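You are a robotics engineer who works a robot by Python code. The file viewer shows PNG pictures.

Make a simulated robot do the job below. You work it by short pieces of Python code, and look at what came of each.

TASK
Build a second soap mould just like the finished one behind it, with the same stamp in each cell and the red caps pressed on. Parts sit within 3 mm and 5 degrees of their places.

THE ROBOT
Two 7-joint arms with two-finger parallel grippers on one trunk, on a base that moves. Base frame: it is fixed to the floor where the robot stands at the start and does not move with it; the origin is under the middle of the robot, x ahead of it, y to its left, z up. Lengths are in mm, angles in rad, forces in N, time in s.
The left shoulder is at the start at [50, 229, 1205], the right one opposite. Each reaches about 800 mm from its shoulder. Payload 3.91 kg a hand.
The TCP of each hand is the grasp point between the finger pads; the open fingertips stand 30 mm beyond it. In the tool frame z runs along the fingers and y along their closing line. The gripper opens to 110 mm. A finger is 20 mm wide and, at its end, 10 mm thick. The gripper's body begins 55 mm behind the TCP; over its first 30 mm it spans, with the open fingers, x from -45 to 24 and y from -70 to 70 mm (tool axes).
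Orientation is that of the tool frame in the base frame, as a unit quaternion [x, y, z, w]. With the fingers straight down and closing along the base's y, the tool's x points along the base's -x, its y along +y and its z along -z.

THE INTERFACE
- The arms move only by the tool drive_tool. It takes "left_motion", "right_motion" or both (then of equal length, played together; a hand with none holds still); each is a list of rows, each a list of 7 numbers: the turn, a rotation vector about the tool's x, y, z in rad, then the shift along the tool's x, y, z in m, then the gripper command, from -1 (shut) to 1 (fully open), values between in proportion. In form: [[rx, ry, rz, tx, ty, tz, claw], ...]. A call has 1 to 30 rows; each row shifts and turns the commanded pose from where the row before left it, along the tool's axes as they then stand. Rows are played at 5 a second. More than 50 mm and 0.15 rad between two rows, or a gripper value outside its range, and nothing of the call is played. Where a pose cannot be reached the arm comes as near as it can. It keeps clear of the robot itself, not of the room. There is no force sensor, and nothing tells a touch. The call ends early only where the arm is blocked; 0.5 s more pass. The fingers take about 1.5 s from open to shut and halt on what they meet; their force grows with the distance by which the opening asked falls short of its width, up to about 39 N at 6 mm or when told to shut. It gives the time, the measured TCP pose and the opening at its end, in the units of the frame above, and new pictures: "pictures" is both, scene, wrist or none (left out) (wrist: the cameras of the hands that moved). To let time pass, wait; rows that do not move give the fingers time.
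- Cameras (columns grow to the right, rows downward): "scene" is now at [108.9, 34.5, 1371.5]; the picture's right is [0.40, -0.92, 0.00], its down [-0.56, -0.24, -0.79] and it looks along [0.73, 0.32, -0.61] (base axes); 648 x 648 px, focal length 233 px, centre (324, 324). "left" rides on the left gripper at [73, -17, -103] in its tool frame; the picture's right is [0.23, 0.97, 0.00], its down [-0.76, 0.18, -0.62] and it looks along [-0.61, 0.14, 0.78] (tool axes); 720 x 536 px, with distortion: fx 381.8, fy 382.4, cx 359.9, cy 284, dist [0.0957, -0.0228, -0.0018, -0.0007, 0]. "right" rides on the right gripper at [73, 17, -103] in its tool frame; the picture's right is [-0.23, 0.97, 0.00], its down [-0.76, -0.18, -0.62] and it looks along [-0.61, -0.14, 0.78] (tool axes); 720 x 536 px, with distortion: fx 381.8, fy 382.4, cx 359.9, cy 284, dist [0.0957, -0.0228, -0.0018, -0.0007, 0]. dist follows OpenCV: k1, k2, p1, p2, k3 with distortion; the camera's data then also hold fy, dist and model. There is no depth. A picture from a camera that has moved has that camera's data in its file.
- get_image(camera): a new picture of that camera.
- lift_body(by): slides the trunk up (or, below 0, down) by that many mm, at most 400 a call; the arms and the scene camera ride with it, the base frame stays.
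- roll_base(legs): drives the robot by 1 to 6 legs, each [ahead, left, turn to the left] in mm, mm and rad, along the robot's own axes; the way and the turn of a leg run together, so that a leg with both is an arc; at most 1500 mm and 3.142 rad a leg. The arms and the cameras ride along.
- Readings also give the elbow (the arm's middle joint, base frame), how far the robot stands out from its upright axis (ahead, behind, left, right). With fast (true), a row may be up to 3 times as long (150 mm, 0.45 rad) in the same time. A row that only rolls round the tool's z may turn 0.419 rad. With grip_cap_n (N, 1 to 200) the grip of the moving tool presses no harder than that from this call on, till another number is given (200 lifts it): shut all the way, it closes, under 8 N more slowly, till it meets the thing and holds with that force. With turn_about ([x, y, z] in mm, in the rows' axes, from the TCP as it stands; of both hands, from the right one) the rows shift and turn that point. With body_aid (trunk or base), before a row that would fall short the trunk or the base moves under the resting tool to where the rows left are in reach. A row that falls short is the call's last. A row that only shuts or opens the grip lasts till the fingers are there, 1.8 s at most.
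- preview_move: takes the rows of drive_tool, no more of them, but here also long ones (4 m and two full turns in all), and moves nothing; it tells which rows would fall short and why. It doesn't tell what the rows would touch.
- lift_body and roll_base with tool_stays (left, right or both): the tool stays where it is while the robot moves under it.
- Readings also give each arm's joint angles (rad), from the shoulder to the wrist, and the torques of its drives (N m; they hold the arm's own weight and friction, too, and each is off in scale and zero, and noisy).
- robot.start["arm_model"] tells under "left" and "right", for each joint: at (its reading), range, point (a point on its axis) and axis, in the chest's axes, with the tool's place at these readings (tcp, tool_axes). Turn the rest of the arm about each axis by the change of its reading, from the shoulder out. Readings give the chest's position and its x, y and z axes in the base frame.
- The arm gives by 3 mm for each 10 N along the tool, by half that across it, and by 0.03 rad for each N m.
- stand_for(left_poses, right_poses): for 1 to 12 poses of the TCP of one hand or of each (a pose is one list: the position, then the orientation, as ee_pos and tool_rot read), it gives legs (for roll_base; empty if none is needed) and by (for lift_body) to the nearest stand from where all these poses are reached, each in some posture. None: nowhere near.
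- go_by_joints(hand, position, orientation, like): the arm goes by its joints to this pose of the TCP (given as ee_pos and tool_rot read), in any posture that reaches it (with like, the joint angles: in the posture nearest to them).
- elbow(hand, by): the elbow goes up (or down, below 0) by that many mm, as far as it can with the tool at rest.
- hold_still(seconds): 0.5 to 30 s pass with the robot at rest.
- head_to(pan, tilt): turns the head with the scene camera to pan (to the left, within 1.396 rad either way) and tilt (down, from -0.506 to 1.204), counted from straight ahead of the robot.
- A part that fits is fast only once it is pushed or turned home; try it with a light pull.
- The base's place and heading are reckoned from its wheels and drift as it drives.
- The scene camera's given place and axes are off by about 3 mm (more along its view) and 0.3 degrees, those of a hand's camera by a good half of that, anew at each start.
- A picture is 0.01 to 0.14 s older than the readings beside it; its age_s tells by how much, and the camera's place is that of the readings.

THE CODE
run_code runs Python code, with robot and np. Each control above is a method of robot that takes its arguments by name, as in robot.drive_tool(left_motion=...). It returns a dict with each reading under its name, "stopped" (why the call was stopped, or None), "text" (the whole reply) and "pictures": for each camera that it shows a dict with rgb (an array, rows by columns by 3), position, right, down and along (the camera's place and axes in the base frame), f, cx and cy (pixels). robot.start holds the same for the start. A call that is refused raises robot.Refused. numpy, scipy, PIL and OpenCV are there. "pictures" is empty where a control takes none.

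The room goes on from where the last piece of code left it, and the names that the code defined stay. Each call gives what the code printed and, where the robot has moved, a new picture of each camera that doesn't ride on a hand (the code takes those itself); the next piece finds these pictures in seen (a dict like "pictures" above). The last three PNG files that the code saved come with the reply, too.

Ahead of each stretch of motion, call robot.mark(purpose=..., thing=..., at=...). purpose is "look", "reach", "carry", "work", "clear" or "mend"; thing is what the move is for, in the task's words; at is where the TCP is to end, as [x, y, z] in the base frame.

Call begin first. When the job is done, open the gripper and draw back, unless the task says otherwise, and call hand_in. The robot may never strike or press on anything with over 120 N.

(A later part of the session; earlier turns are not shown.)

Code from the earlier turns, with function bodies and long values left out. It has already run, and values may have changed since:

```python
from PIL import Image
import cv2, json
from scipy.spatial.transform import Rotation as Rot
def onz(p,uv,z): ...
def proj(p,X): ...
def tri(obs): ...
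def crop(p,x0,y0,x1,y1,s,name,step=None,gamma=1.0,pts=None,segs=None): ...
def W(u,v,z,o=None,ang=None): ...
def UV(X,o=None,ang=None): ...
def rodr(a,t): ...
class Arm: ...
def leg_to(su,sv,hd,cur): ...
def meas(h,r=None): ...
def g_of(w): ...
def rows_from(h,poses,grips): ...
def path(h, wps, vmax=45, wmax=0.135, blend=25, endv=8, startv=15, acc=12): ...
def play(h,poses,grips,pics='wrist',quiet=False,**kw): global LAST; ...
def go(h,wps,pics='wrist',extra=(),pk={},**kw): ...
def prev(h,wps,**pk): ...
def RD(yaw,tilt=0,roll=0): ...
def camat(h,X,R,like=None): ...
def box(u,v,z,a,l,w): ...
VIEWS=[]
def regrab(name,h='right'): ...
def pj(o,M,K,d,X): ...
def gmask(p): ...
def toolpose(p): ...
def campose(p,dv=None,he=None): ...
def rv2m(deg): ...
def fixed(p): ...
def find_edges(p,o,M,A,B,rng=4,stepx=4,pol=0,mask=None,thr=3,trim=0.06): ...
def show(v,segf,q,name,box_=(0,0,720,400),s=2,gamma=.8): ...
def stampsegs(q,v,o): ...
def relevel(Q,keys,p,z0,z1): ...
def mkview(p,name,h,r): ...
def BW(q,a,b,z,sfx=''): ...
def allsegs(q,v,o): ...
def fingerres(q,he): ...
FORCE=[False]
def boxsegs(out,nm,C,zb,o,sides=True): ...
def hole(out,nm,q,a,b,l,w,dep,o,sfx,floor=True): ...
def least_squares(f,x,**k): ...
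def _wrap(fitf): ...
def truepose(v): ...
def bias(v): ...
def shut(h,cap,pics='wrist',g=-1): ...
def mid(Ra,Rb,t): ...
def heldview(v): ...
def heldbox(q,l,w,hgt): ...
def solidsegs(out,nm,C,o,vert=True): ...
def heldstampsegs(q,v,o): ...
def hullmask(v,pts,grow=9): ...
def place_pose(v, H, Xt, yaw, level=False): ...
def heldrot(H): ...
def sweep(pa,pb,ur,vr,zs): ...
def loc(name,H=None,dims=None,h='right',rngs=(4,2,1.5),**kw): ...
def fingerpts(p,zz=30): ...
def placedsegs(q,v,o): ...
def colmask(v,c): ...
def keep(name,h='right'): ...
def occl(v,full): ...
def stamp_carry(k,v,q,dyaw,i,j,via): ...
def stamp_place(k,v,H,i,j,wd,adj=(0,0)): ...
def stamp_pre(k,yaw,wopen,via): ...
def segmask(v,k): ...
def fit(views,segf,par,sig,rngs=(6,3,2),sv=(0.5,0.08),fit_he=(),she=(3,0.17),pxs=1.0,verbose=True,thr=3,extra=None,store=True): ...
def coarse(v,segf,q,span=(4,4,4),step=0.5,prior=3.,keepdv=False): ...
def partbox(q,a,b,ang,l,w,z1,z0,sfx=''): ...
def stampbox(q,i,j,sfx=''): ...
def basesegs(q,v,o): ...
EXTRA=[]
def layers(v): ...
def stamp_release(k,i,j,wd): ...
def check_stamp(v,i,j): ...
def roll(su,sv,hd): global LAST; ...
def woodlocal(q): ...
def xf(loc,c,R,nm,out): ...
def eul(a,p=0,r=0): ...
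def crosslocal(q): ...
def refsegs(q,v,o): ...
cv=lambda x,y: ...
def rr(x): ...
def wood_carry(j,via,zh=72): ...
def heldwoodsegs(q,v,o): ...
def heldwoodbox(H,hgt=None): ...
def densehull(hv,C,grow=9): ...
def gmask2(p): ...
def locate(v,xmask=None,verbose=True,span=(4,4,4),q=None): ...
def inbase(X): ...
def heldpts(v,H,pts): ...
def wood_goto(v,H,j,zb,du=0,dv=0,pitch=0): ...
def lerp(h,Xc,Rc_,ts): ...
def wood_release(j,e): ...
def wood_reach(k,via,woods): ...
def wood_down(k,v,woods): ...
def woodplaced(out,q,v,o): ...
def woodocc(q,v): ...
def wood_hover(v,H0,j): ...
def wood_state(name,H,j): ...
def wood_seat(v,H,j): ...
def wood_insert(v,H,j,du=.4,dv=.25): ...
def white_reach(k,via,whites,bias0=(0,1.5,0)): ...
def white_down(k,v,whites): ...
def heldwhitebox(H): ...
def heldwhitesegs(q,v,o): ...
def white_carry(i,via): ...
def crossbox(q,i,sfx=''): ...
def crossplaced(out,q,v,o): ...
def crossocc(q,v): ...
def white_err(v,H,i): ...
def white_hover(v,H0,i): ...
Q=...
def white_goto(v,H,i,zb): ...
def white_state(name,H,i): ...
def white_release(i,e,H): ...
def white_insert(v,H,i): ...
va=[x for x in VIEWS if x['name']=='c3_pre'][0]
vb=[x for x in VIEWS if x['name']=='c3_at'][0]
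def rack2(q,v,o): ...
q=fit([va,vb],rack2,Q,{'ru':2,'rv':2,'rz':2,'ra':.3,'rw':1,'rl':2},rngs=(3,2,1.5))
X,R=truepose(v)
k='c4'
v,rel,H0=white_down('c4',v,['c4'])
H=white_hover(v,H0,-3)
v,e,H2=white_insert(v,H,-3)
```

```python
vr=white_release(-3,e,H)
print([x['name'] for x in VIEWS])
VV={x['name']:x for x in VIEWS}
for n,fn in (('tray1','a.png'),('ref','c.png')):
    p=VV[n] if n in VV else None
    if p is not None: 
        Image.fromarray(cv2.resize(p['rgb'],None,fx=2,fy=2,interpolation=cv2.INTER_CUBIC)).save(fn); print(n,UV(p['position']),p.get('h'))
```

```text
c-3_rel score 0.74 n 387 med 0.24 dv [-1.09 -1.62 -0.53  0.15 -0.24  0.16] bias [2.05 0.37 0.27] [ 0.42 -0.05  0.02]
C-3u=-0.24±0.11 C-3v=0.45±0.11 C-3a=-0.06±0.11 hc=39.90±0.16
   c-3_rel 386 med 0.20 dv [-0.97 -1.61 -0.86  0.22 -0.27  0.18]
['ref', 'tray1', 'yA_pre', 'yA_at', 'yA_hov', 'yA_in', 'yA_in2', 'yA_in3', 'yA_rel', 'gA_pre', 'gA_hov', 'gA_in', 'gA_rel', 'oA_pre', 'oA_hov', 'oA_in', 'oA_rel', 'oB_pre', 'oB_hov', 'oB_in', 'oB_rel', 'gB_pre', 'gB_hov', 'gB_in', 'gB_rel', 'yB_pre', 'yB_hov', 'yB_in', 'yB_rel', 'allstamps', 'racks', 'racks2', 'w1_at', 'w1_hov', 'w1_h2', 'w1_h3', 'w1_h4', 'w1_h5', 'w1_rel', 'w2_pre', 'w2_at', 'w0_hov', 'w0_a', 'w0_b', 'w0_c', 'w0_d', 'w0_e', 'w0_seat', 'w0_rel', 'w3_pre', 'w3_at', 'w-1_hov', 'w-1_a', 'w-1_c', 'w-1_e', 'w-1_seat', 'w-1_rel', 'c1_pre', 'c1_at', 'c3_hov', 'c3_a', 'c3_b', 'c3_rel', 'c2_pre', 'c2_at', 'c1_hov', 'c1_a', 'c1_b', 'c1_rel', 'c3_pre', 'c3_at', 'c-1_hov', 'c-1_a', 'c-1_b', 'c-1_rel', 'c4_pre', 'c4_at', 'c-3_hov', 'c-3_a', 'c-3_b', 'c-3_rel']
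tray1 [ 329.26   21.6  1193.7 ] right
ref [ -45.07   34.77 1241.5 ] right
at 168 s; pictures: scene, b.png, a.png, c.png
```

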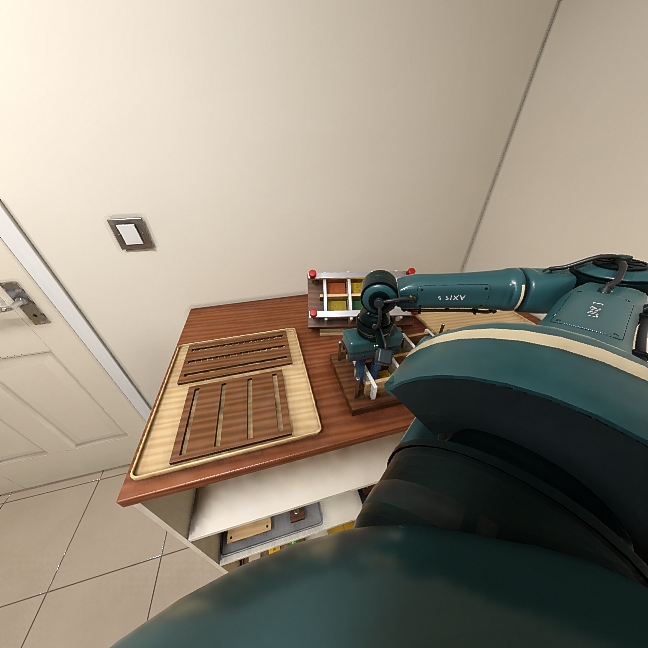

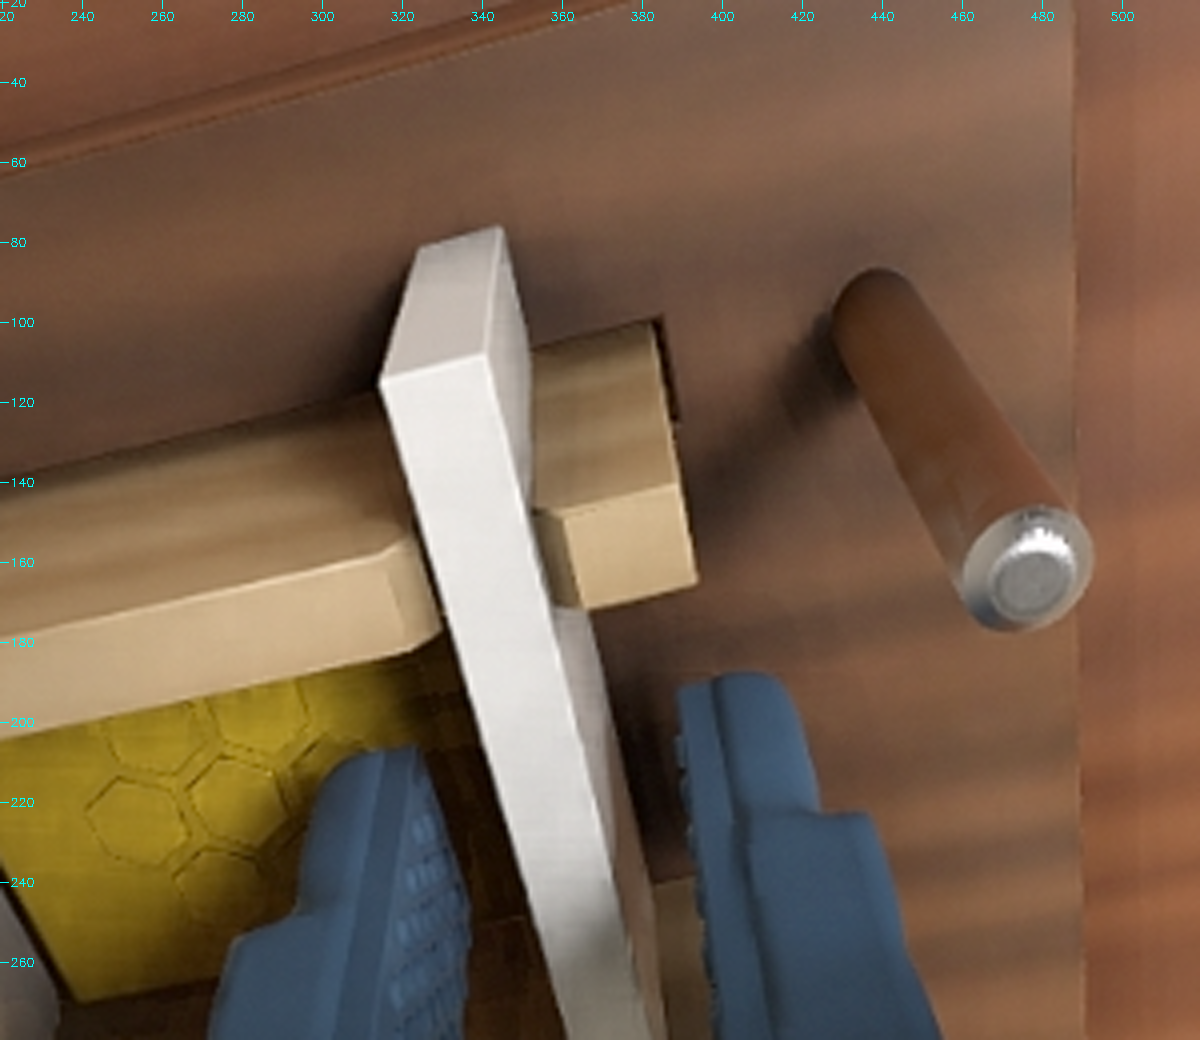

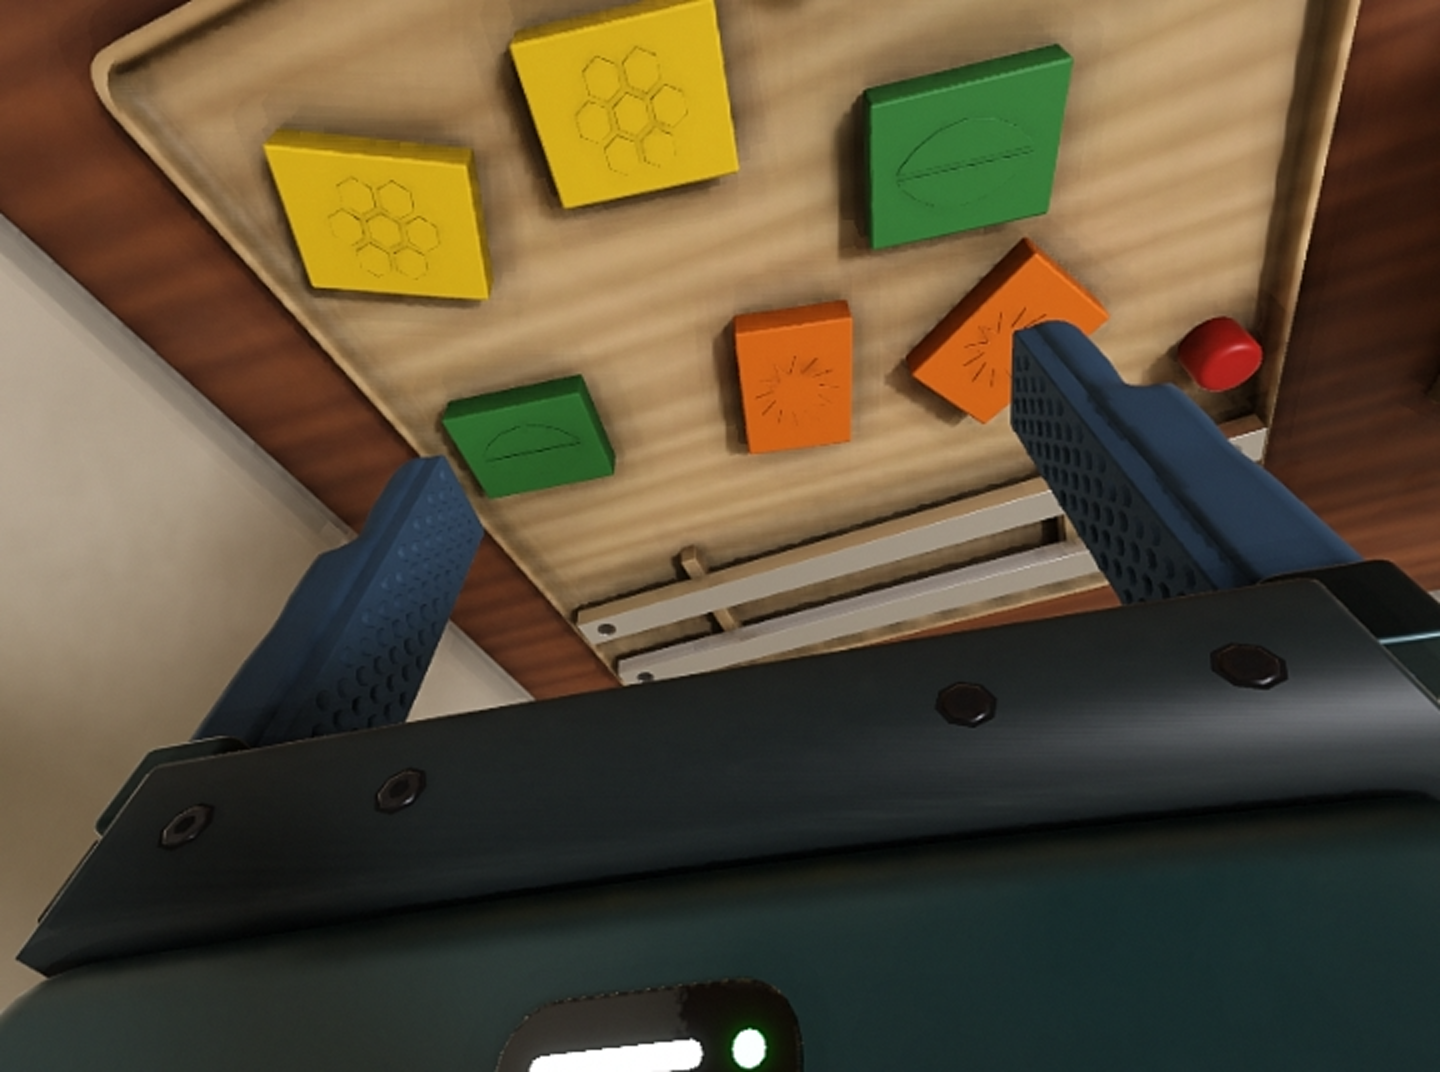

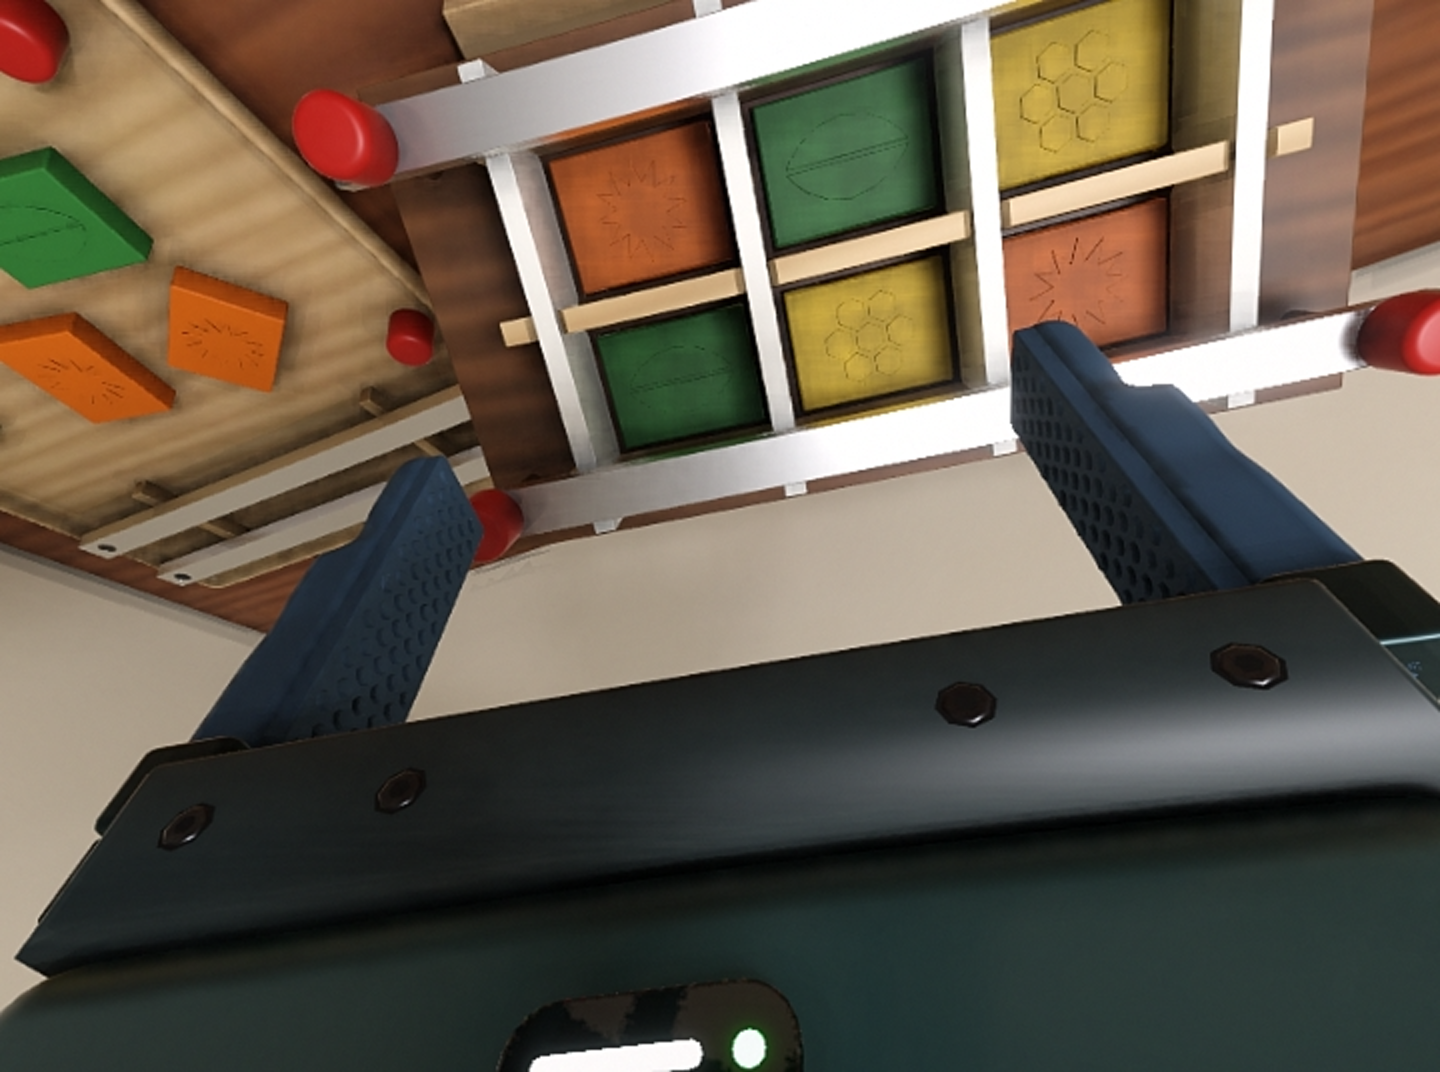

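```python
ims=[]
for n in ('oA_pre','oB_pre','gB_pre','gA_pre'):
    p=VV[n];print(n,UV(p['position']),p.get('dv'),p.get('base'));ims.append((255*(p['rgb']/255.)**.8).astype(np.uint8))
Image.fromarray(np.vstack([np.hstack(ims[:2]),np.hstack(ims[2:])])).save('a.png')
crop(VV['tray1'],270,190,650,360,4,'b.png',gamma=.8)
crop(VV['ref'],20,130,260,310,6,'c.png',gamma=.7)
```

```text
oA_pre [ 203.11  189.36 1085.4 ] [ 0.12  0.18  1.36 -0.01  0.    0.  ] None
oB_pre [ 318.31  136.58 1084.3 ] [-0.06 -0.04  1.09 -0.01  0.02 -0.  ] None
gB_pre [ 399.52  212.99 1085.2 ] [ 1.36  0.52 -0.24 -0.03 -0.01  0.  ] None
gA_pre [ 252.47   73.29 1085.9 ] [-0.02 -0.18  0.98 -0.    0.   -0.  ] None
at 168 s; pictures: a.png, b.png, c.png
```

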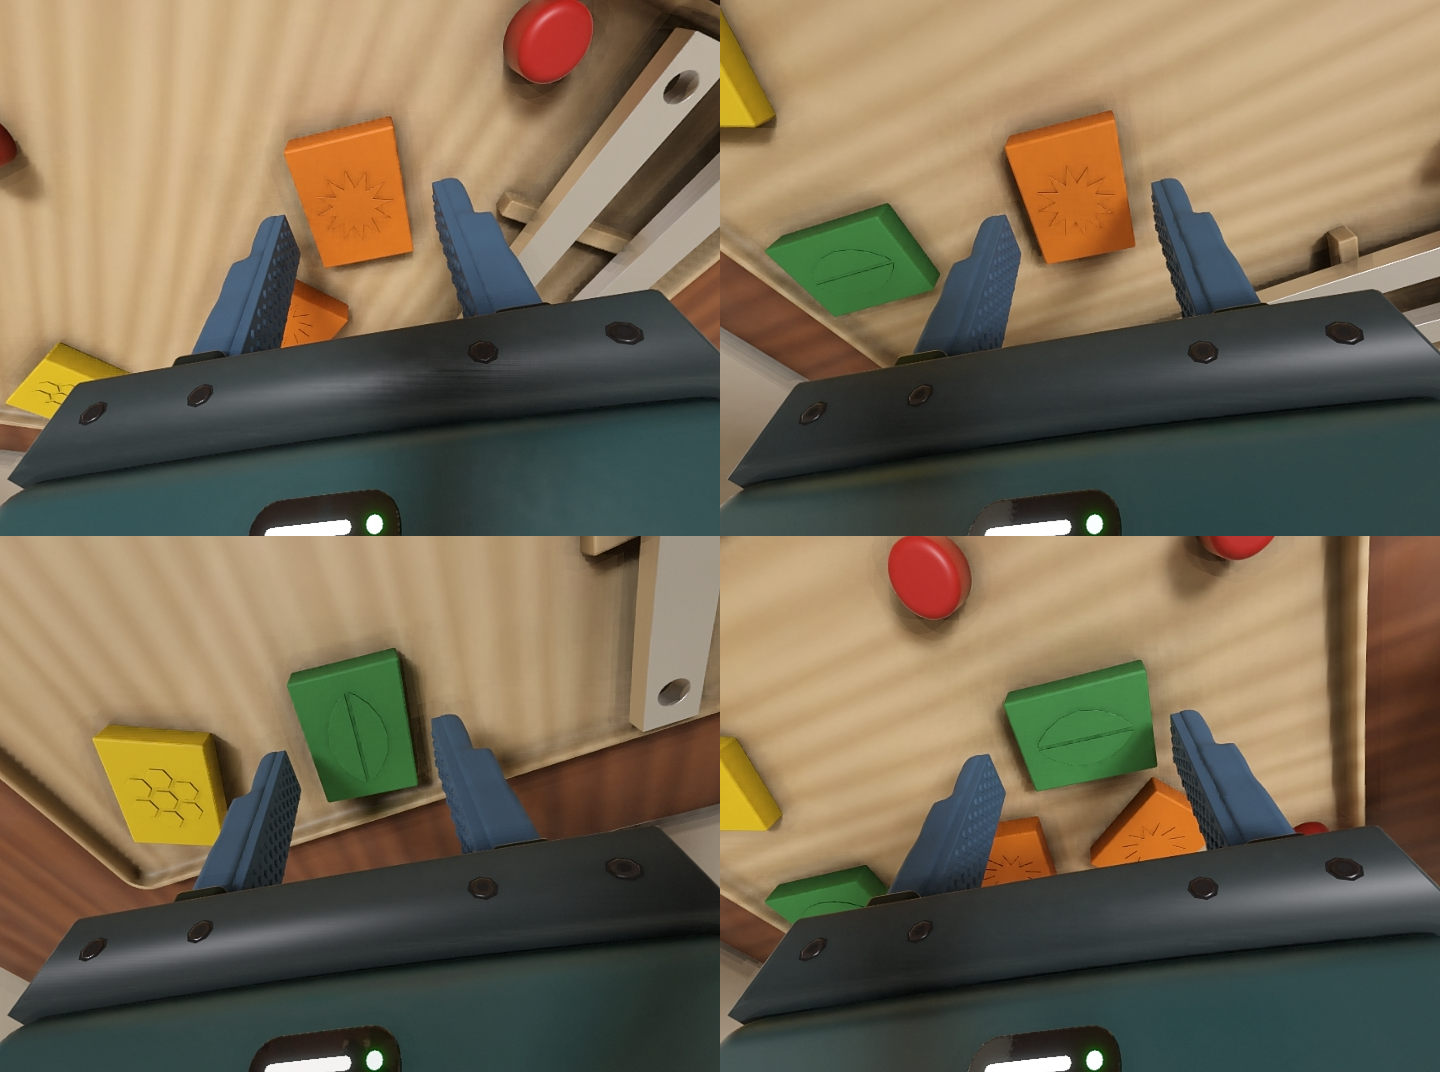

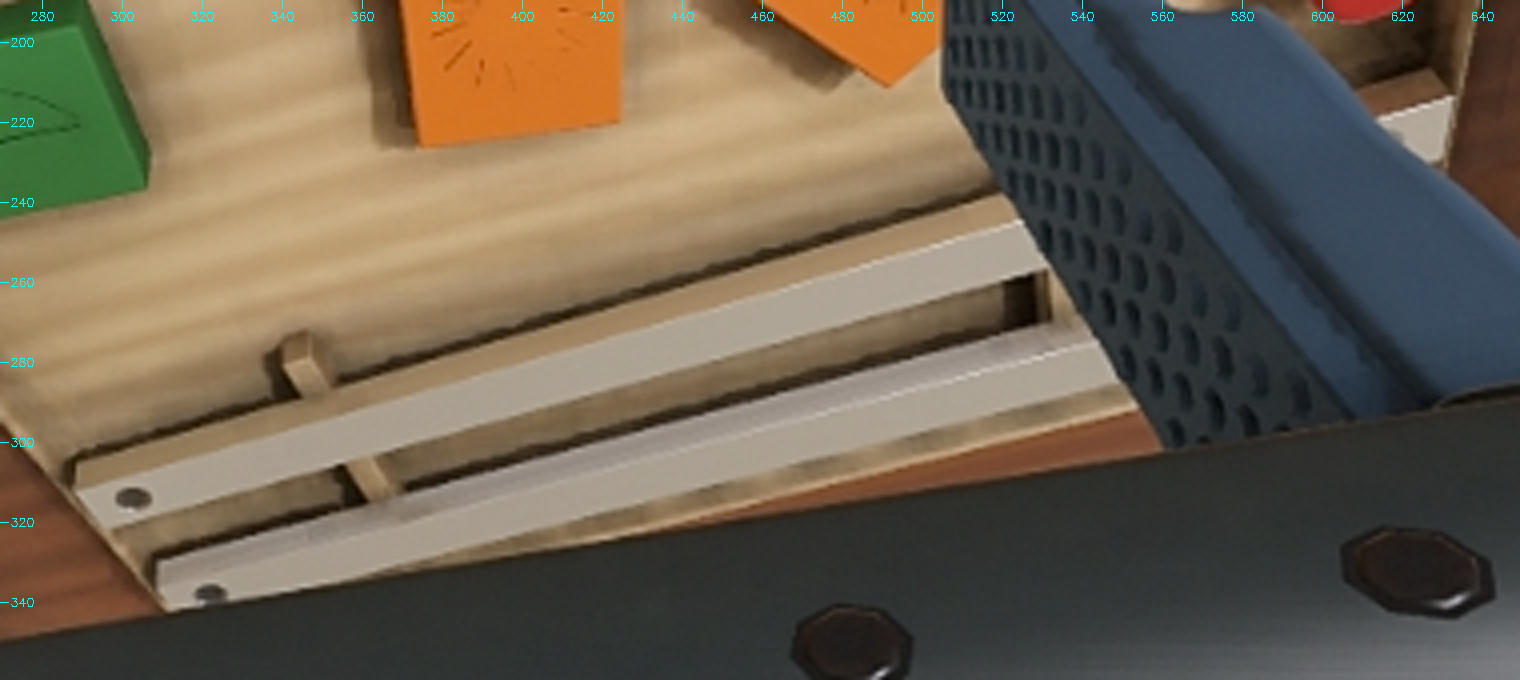

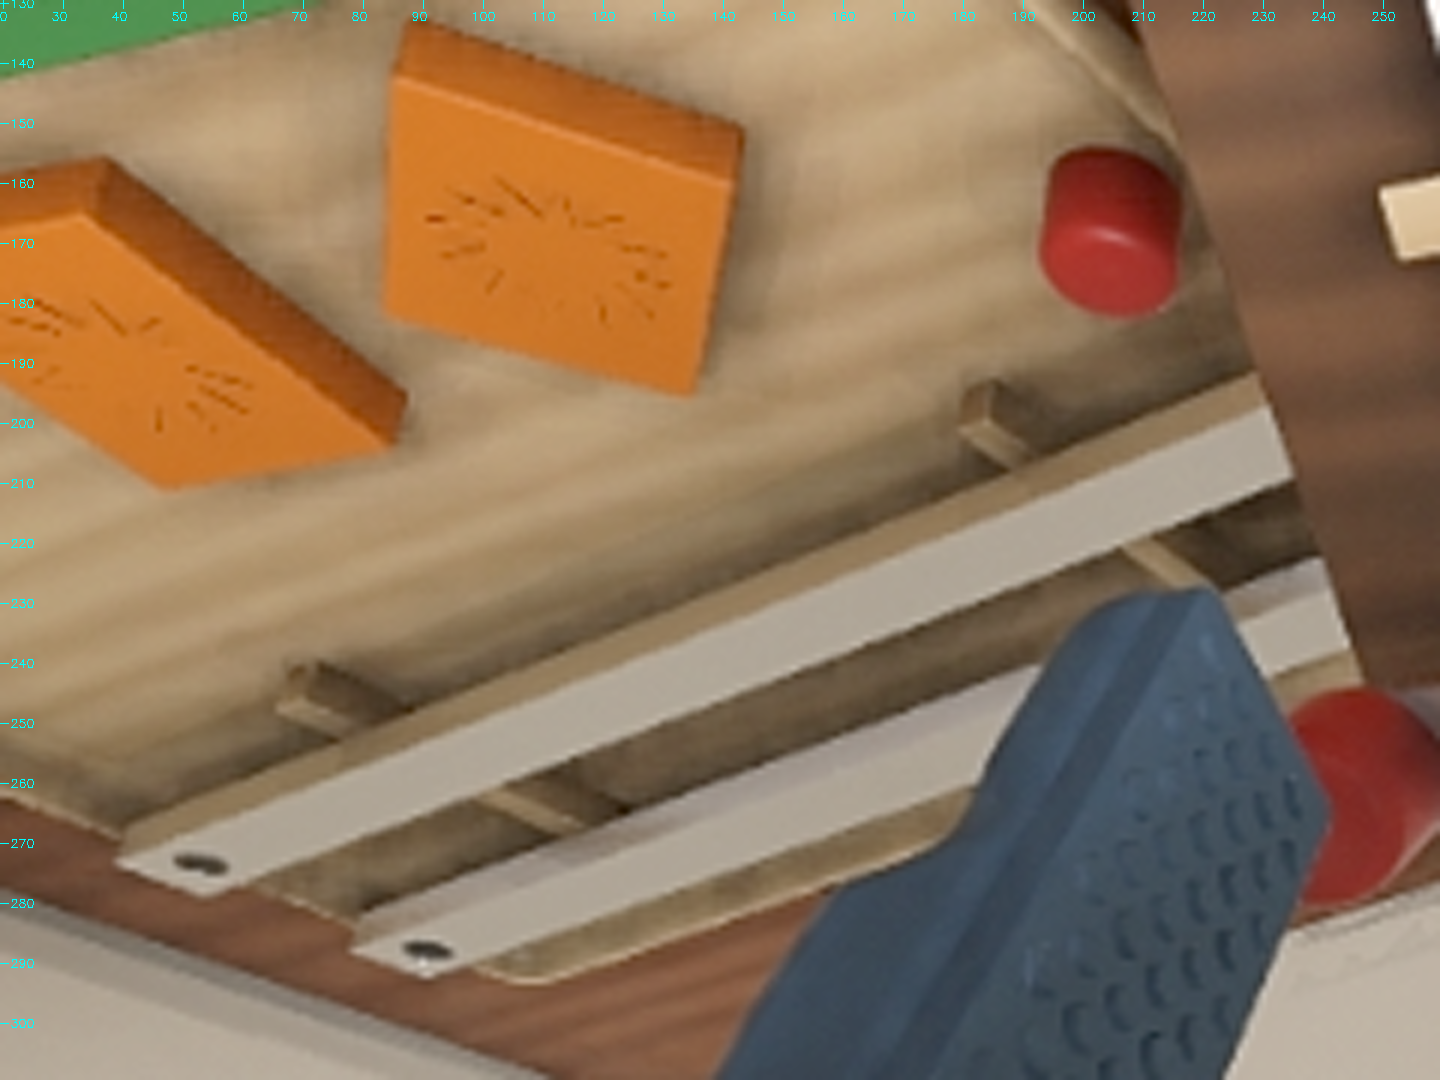

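```python
F={n:fixed(VV[n]) for n in ('tray1','ref','oA_pre','gB_pre','oB_pre')}
X,r=tri([(F['tray1'],np.array([302.5,313.5])),(F['ref'],np.array([53,273.5])),(F['gB_pre'],np.array([674.5,156]))]);print(UV(X),r)
z=X[2]
X,r=tri([(F['tray1'],np.array([322,338.])),(F['ref'],np.array([90.5,287.7]))]);print(UV(X),r)
print(UV(onz(F['oA_pre'],[[681,87]],z)))
for n,pts in (('gB_pre',[[643,194],[698,180]]),('oA_pre',[[696,30]])):
    print([UV(onz(F[n],[p],z)) for p in pts])
```

```text
[490.8  300.42 942.91] [array([-0.3,  0.2]), array([-0.5, -0.3]), array([ 2.2, -1.8])]
[490.72 349.28 943.17] [array([-0., -0.]), array([0., 0.])]
[196.03 300.06 942.91]
[array([503.26, 290.66, 942.91]), array([504.87, 308.5 , 942.91])]
[array([183.04, 290.92, 942.91])]
at 168 s; pictures: none, as the robot has not moved
```

```python
def circle(out,nm,c,R,rad,n=16,pol=0,a0=0,a1=2*np.pi):
    an=np.linspace(a0,a1,n+1);rr=rad/np.cos((an[1]-an[0])/2)**.5
    P=[W(*(c+R@np.array([rr*np.cos(a),rr*np.sin(a),0]))) for a in an]
    for j in range(n): out[nm+'%d'%j]=(P[j],P[j+1],pol)
def barsegs(out,nm,c,R,q,o,bottom=True):
    L2,w2,t=q['RL']/2,q['RW']/2,q['RT'];C=np.array([[-L2,-w2,0],[L2,-w2,0],[L2,w2,0],[-L2,w2,0.]]);ol=R.T@(UV(o)-c)
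    loc={}
    for j in range(4):
        A,B=C[j],C[(j+1)%4];n=6 if j%2==0 else 1
        for s in range(n):
            a,b=A+(B-A)*s/n,A+(B-A)*(s+1)/n;loc['t%d_%d'%(j,s)]=(a,b)
            nr=(A+B)/2;nr/=np.linalg.norm(nr);vw=ol-(a+b)/2
            if bottom and (FORCE[0] or nr@vw/np.linalg.norm(vw)>.2): loc['b%d_%d'%(j,s)]=(a-[0,0,t],b-[0,0,t])
    xf(loc,c,R,nm,out)
    for s in(-1,1): circle(out,nm+'h%d_'%s,c+R@np.array([s*q['RH'],0,0]),R,q['RD']/2,10)
def traysegs(q,v,o):
    out={}
    for k in v.get('bars',[]): barsegs(out,k,np.array([q[k+'u'],q[k+'v'],q['Rz']]),eul(q[k+'a']),q,o)
    return out
T=dict(RL=322,RW=18,RT=10,RH=147.5,RD=9.6,Rz=943,b1u=343.4,b1v=300,b1a=0,b2u=343.4,b2v=349,b2a=0)
tv=[]
for n in ('tray1','ref','oA_pre','gB_pre','oB_pre'):
    p={k:x for k,x in VV[n].items() if k not in('lmask','xmask','obs','res')};p['bars']=['b1','b2'];p['sv']=(.8,.15);p['dv']=np.array(p.get('dv',np.zeros(6)));tv.append(p)
m=np.zeros((536,720),np.uint8);cv2.fillPoly(m,[np.array([[205,120],[720,0],[720,400],[255,300]])],1);tv[1]['xmask']=m
T=fit(tv,traysegs,T,{'RL':3,'RW':1,'RT':1.5,'RH':1,'RD':1,'Rz':2,'b1u':2,'b1v':2,'b1a':.5,'b2u':2,'b2v':2,'b2a':.5},rngs=(4,2.5,1.5))
show(tv[2],traysegs,T,'a.png',(480,0,720,310),4);show(tv[3],traysegs,T,'b.png',(560,0,720,220),5);show(tv[0],traysegs,T,'c.png',(270,190,650,360),4)
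```

```text
RL=320.64±1.06 RW=17.90±0.11 RT=9.46±0.08 RH=147.36±0.50 RD=9.67±0.12 Rz=943.21±0.80 b1u=343.51±0.56 b1v=299.18±0.71 b1a=0.06±0.09 b2u=343.60±1.00 b2v=347.69±0.87 b2a=-0.01±0.11
   tray1 317 med 0.12 dv [-0.6  -0.39 -0.29  0.02  0.1  -0.12]
   ref 248 med 0.06 dv [ 0.01 -0.14  0.15  0.04  0.01 -0.14]
   oA_pre 317 med 0.06 dv [0.3  0.22 0.19 0.   0.01 0.  ]
   gB_pre 154 med 0.13 dv [ 1.02  0.49 -0.02 -0.03 -0.14  0.14]
   oB_pre 72 med 0.20 dv [-0.39 -0.06 -0.05 -0.01  0.04  0.03]
at 168 s; pictures: a.png, b.png, c.png
```

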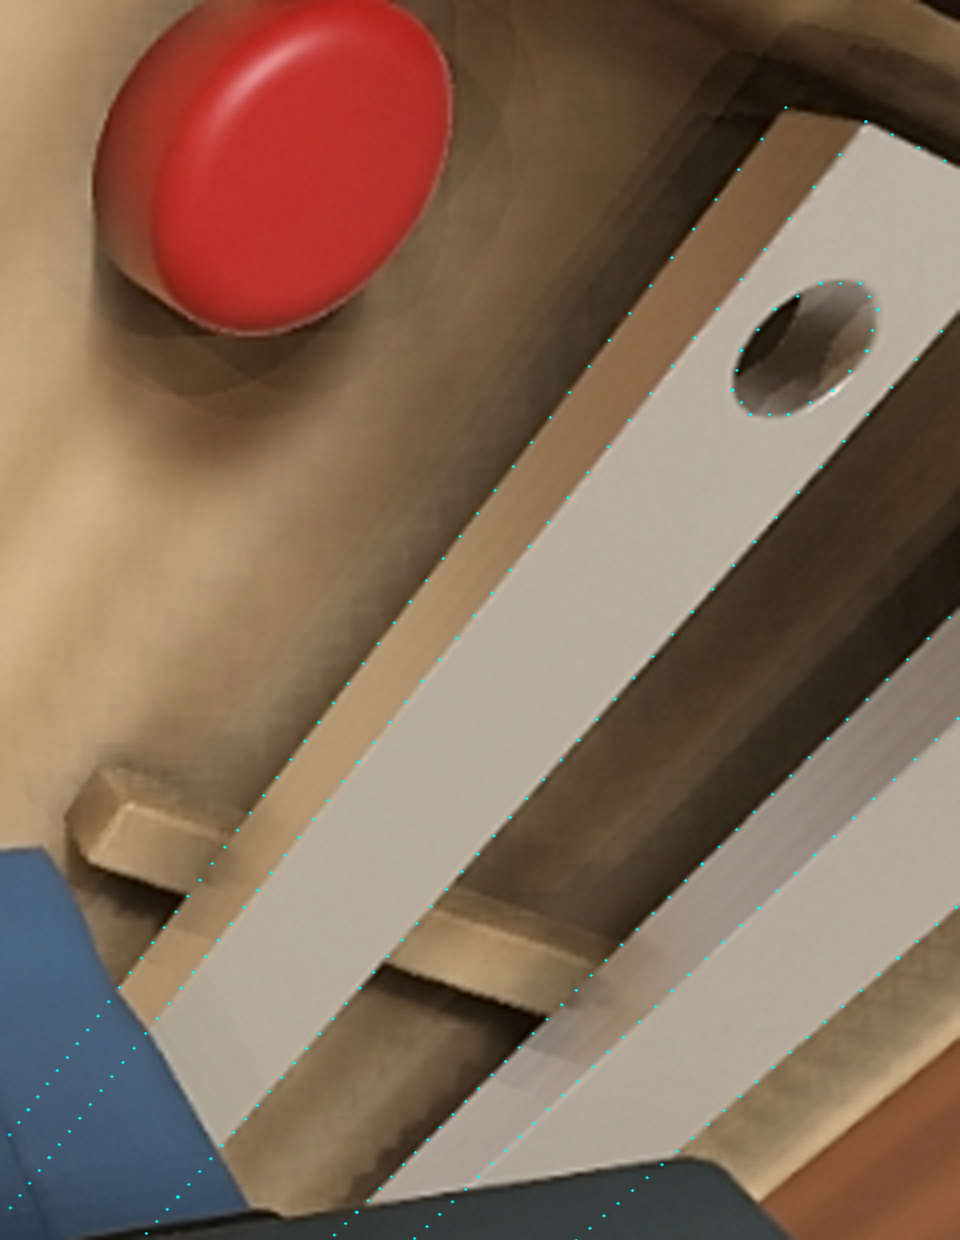

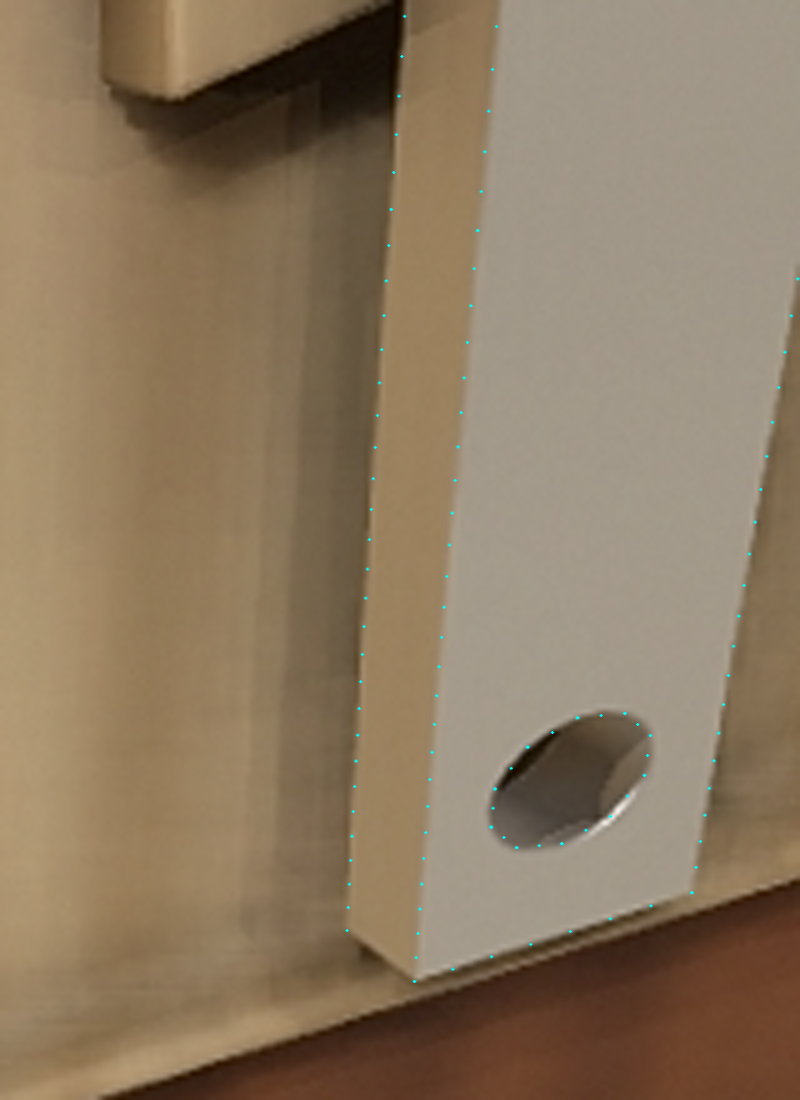

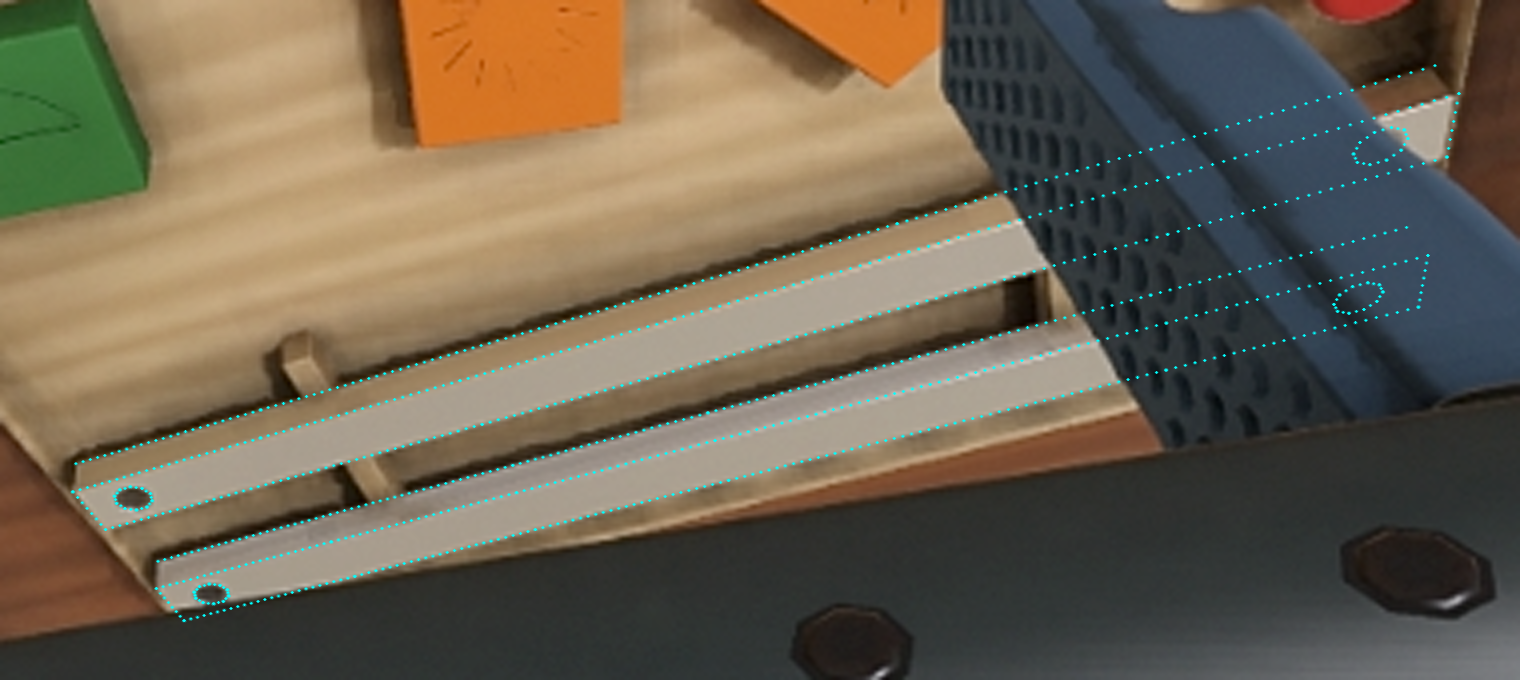

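```python
def cylsil(out,nm,c,R,rad,z0,z1,o,n=2):
    ol=R.T@(UV(o)-c);d=np.hypot(*ol[:2])
    if d<rad*1.3 and not FORCE[0]: return
    a=np.arctan2(ol[1],ol[0]);b=np.arccos(min(rad/d,1))
    for s in(-1,1):
        p=rad*np.array([np.cos(a+s*b),np.sin(a+s*b),0])
        for j in range(n): out[nm+'s%d_%d'%(s,j)]=(W(*(c+R@(p+[0,0,z0+(z1-z0)*j/n]))),W(*(c+R@(p+[0,0,z0+(z1-z0)*(j+1)/n]))))
def postsegs(out,q,v,o):
    for (i,j) in v.get('posts',[]):
        c=UV(BW(q,i*q['Tu']+q.get('T%d%du'%(i,j),0),j*q['Tv']+q.get('T%d%dv'%(i,j),0),0,v['base']));nm='T%d%d'%(i,j)
        zl=v.get('postlow',{}).get((i,j),3)
        if zl<q['Tc']-3: cylsil(out,nm,c,np.eye(3),q['Tr'],zl,q['Tc'],o)
        circle(out,nm+'c',c+[0,0,q['Tc']],np.eye(3),q['Tr'],10)
        if v.get('posttop',True): circle(out,nm+'t',c+[0,0,q['Th']],np.eye(3),q['Tt'],8)
Q.update(Tu=148,Tv=60,Tr=4,Tc=57,Th=60,Tt=2)
if postsegs not in EXTRA: EXTRA.append(postsegs)
names=['c-3_hov','c-3_a','c-3_rel','c-1_hov','c-1_a','c3_hov','c3_rel','c1_hov','w0_hov','w-1_hov','w1_hov','allstamps']
ims=[]
for n in names:
    p=VV[n];f=fixed(p);p.setdefault('base','')
    print(n,p['base'],[(i,j,proj(f,BW(Q,i*148,j*60,59,p['base'])).round(0).tolist()) for i in(-1,1) for j in(-1,1)])
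    ims.append(cv2.resize((255*(p['rgb'][:400]/255.)**.8).astype(np.uint8),(480,267)))
Image.fromarray(np.vstack([np.hstack(ims[i:i+3]) for i in range(0,12,3)])).save('a.png')
```

```text
c-3_hov  [(-1, -1, [449.0, 112.0]), (-1, 1, [467.0, 344.0]), (1, -1, [-257.0, 267.0]), (1, 1, [-19.0, 424.0])]
c-3_a  [(-1, -1, [456.0, 131.0]), (-1, 1, [474.0, 376.0]), (1, -1, [-327.0, 302.0]), (1, 1, [-56.0, 460.0])]
c-3_rel  [(-1, -1, [479.0, 160.0]), (-1, 1, [490.0, 419.0]), (1, -1, [-391.0, 345.0]), (1, 1, [-92.0, 504.0])]
c-1_hov  [(-1, -1, [698.0, 44.0]), (-1, 1, [619.0, 320.0]), (1, -1, [-105.0, 231.0]), (1, 1, [95.0, 402.0])]
c-1_a  [(-1, -1, [747.0, 53.0]), (-1, 1, [641.0, 352.0]), (1, -1, [-168.0, 261.0]), (1, 1, [69.0, 435.0])]
c3_hov  [(-1, -1, [888.0, 70.0]), (-1, 1, [1019.0, 267.0]), (1, -1, [248.0, 160.0]), (1, 1, [335.0, 367.0])]
c3_rel  [(-1, -1, [-2897.0, 1237.0]), (-1, 1, [1124.0, 334.0]), (1, -1, [207.0, 215.0]), (1, 1, [327.0, 437.0])]
c1_hov  [(-1, -1, [989.0, -28.0]), (-1, 1, [801.0, 295.0]), (1, -1, [67.0, 202.0]), (1, 1, [213.0, 385.0])]
w0_hov  [(-1, -1, [61.0, -77.0]), (-1, 1, [-196.0, 3349.0]), (1, -1, [316.0, 475.0]), (1, 1, [525.0, 453.0])]
w-1_hov  [(-1, -1, [270.0, -48.0]), (-1, 1, [-25768.0, 44803.0]), (1, -1, [416.0, 461.0]), (1, 1, [647.0, 440.0])]
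w1_hov  [(-1, -1, [139.0, 122.0]), (-1, 1, [257.0, -116.0]), (1, -1, [225.0, 474.0]), (1, 1, [416.0, 449.0])]
allstamps 1 [(-1, -1, [160.0, 68.0]), (-1, 1, [426.0, -3.0]), (1, -1, [332.0, 422.0]), (1, 1, [463.0, 406.0])]
at 168 s; pictures: a.png
```

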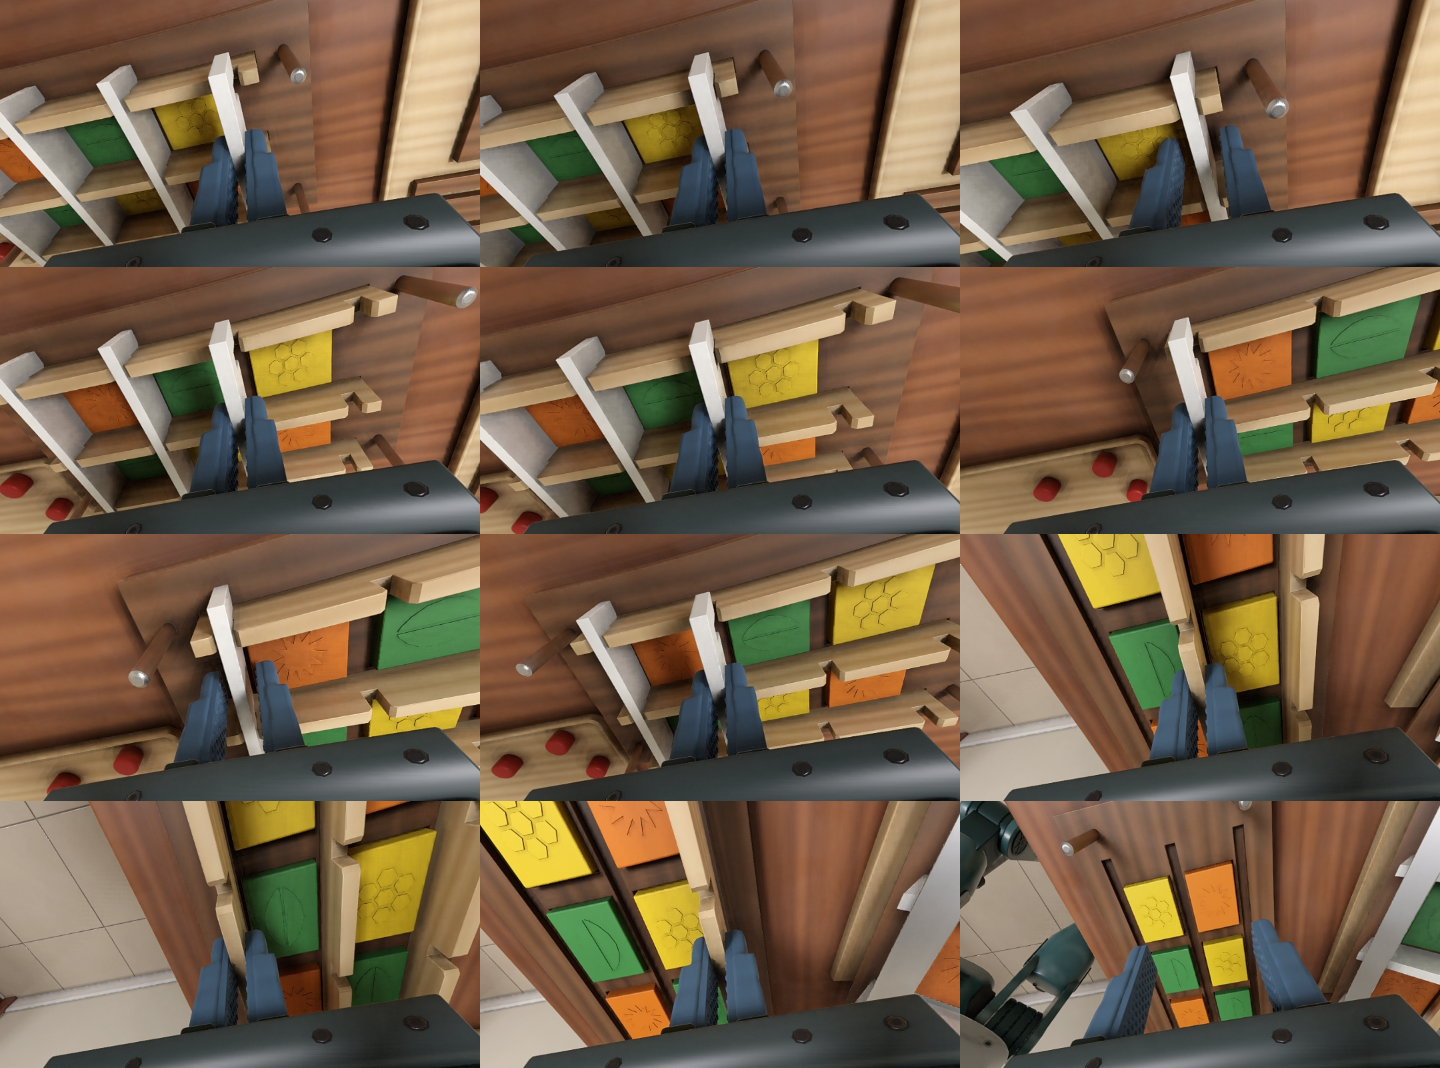

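```python
pv=[]
for n,ps in (('c-3_hov',[(-1,-1),(-1,1)]),('c-3_a',[(-1,-1)]),('c-3_rel',[(-1,-1)]),('c-1_hov',[(-1,-1),(-1,1)]),('c3_hov',[(1,-1)]),('c3_rel',[(1,-1)]),('c1_hov',[(1,-1)]),('allstamps',[(-1,-1),(-1,1)])):
    p=dict(VV[n]);p['posts']=ps;p['dv']=p['dv'].copy();pv.append(p)
for i in(-1,1):
    for j in(-1,1): Q['T%d%du'%(i,j)]=0;Q['T%d%dv'%(i,j)]=0
q=fit(pv,basesegs,Q,{'Tr':.5,'Tc':2,'Th':2,'Tt':1,'T-1-1u':1,'T-1-1v':1,'T1-1u':1,'T1-1v':1,'T-11u':1,'T-11v':1},rngs=(3,2,1.5))
show(pv[2],basesegs,q,'a.png',(400,70,520,190),8);show(pv[3],basesegs,q,'b.png',(560,0,720,120),8);show(pv[6],basesegs,q,'c.png',(40,130,200,230),8)
```

```text
Tr=3.96±0.02 Tc=60.12±0.19 Th=61.90±0.19 Tt=2.54±0.05 T-1-1u=0.93±0.05 T-1-1v=-0.04±0.06 T1-1u=-0.32±0.13 T1-1v=0.08±0.09 T-11u=1.07±0.11 T-11v=0.14±0.17
   c-3_hov 522 med 0.23 dv [-1.   -0.92  0.16  0.03 -0.08  0.21]
   c-3_a 442 med 0.18 dv [-1.1  -0.93 -0.54  0.11 -0.1   0.24]
   c-3_rel 456 med 0.22 dv [-1.08 -1.65 -0.53  0.16 -0.23  0.15]
   c-1_hov 717 med 0.14 dv [-0.08 -0.54 -0.53  0.07 -0.12  0.14]
   c3_hov 512 med 0.19 dv [ 0.11 -1.18 -2.42 -0.04 -0.04  0.21]
   c3_rel 526 med 0.18 dv [-0.52 -2.43 -1.14  0.01 -0.22 -0.02]
   c1_hov 731 med 0.19 dv [-0.6  -0.5  -0.05  0.11 -0.11  0.12]
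   allstamps 602 med 0.17 dv [ 0.86  1.57 -0.44 -0.1  -0.01  0.13]
at 168 s; pictures: a.png, b.png, c.png
```

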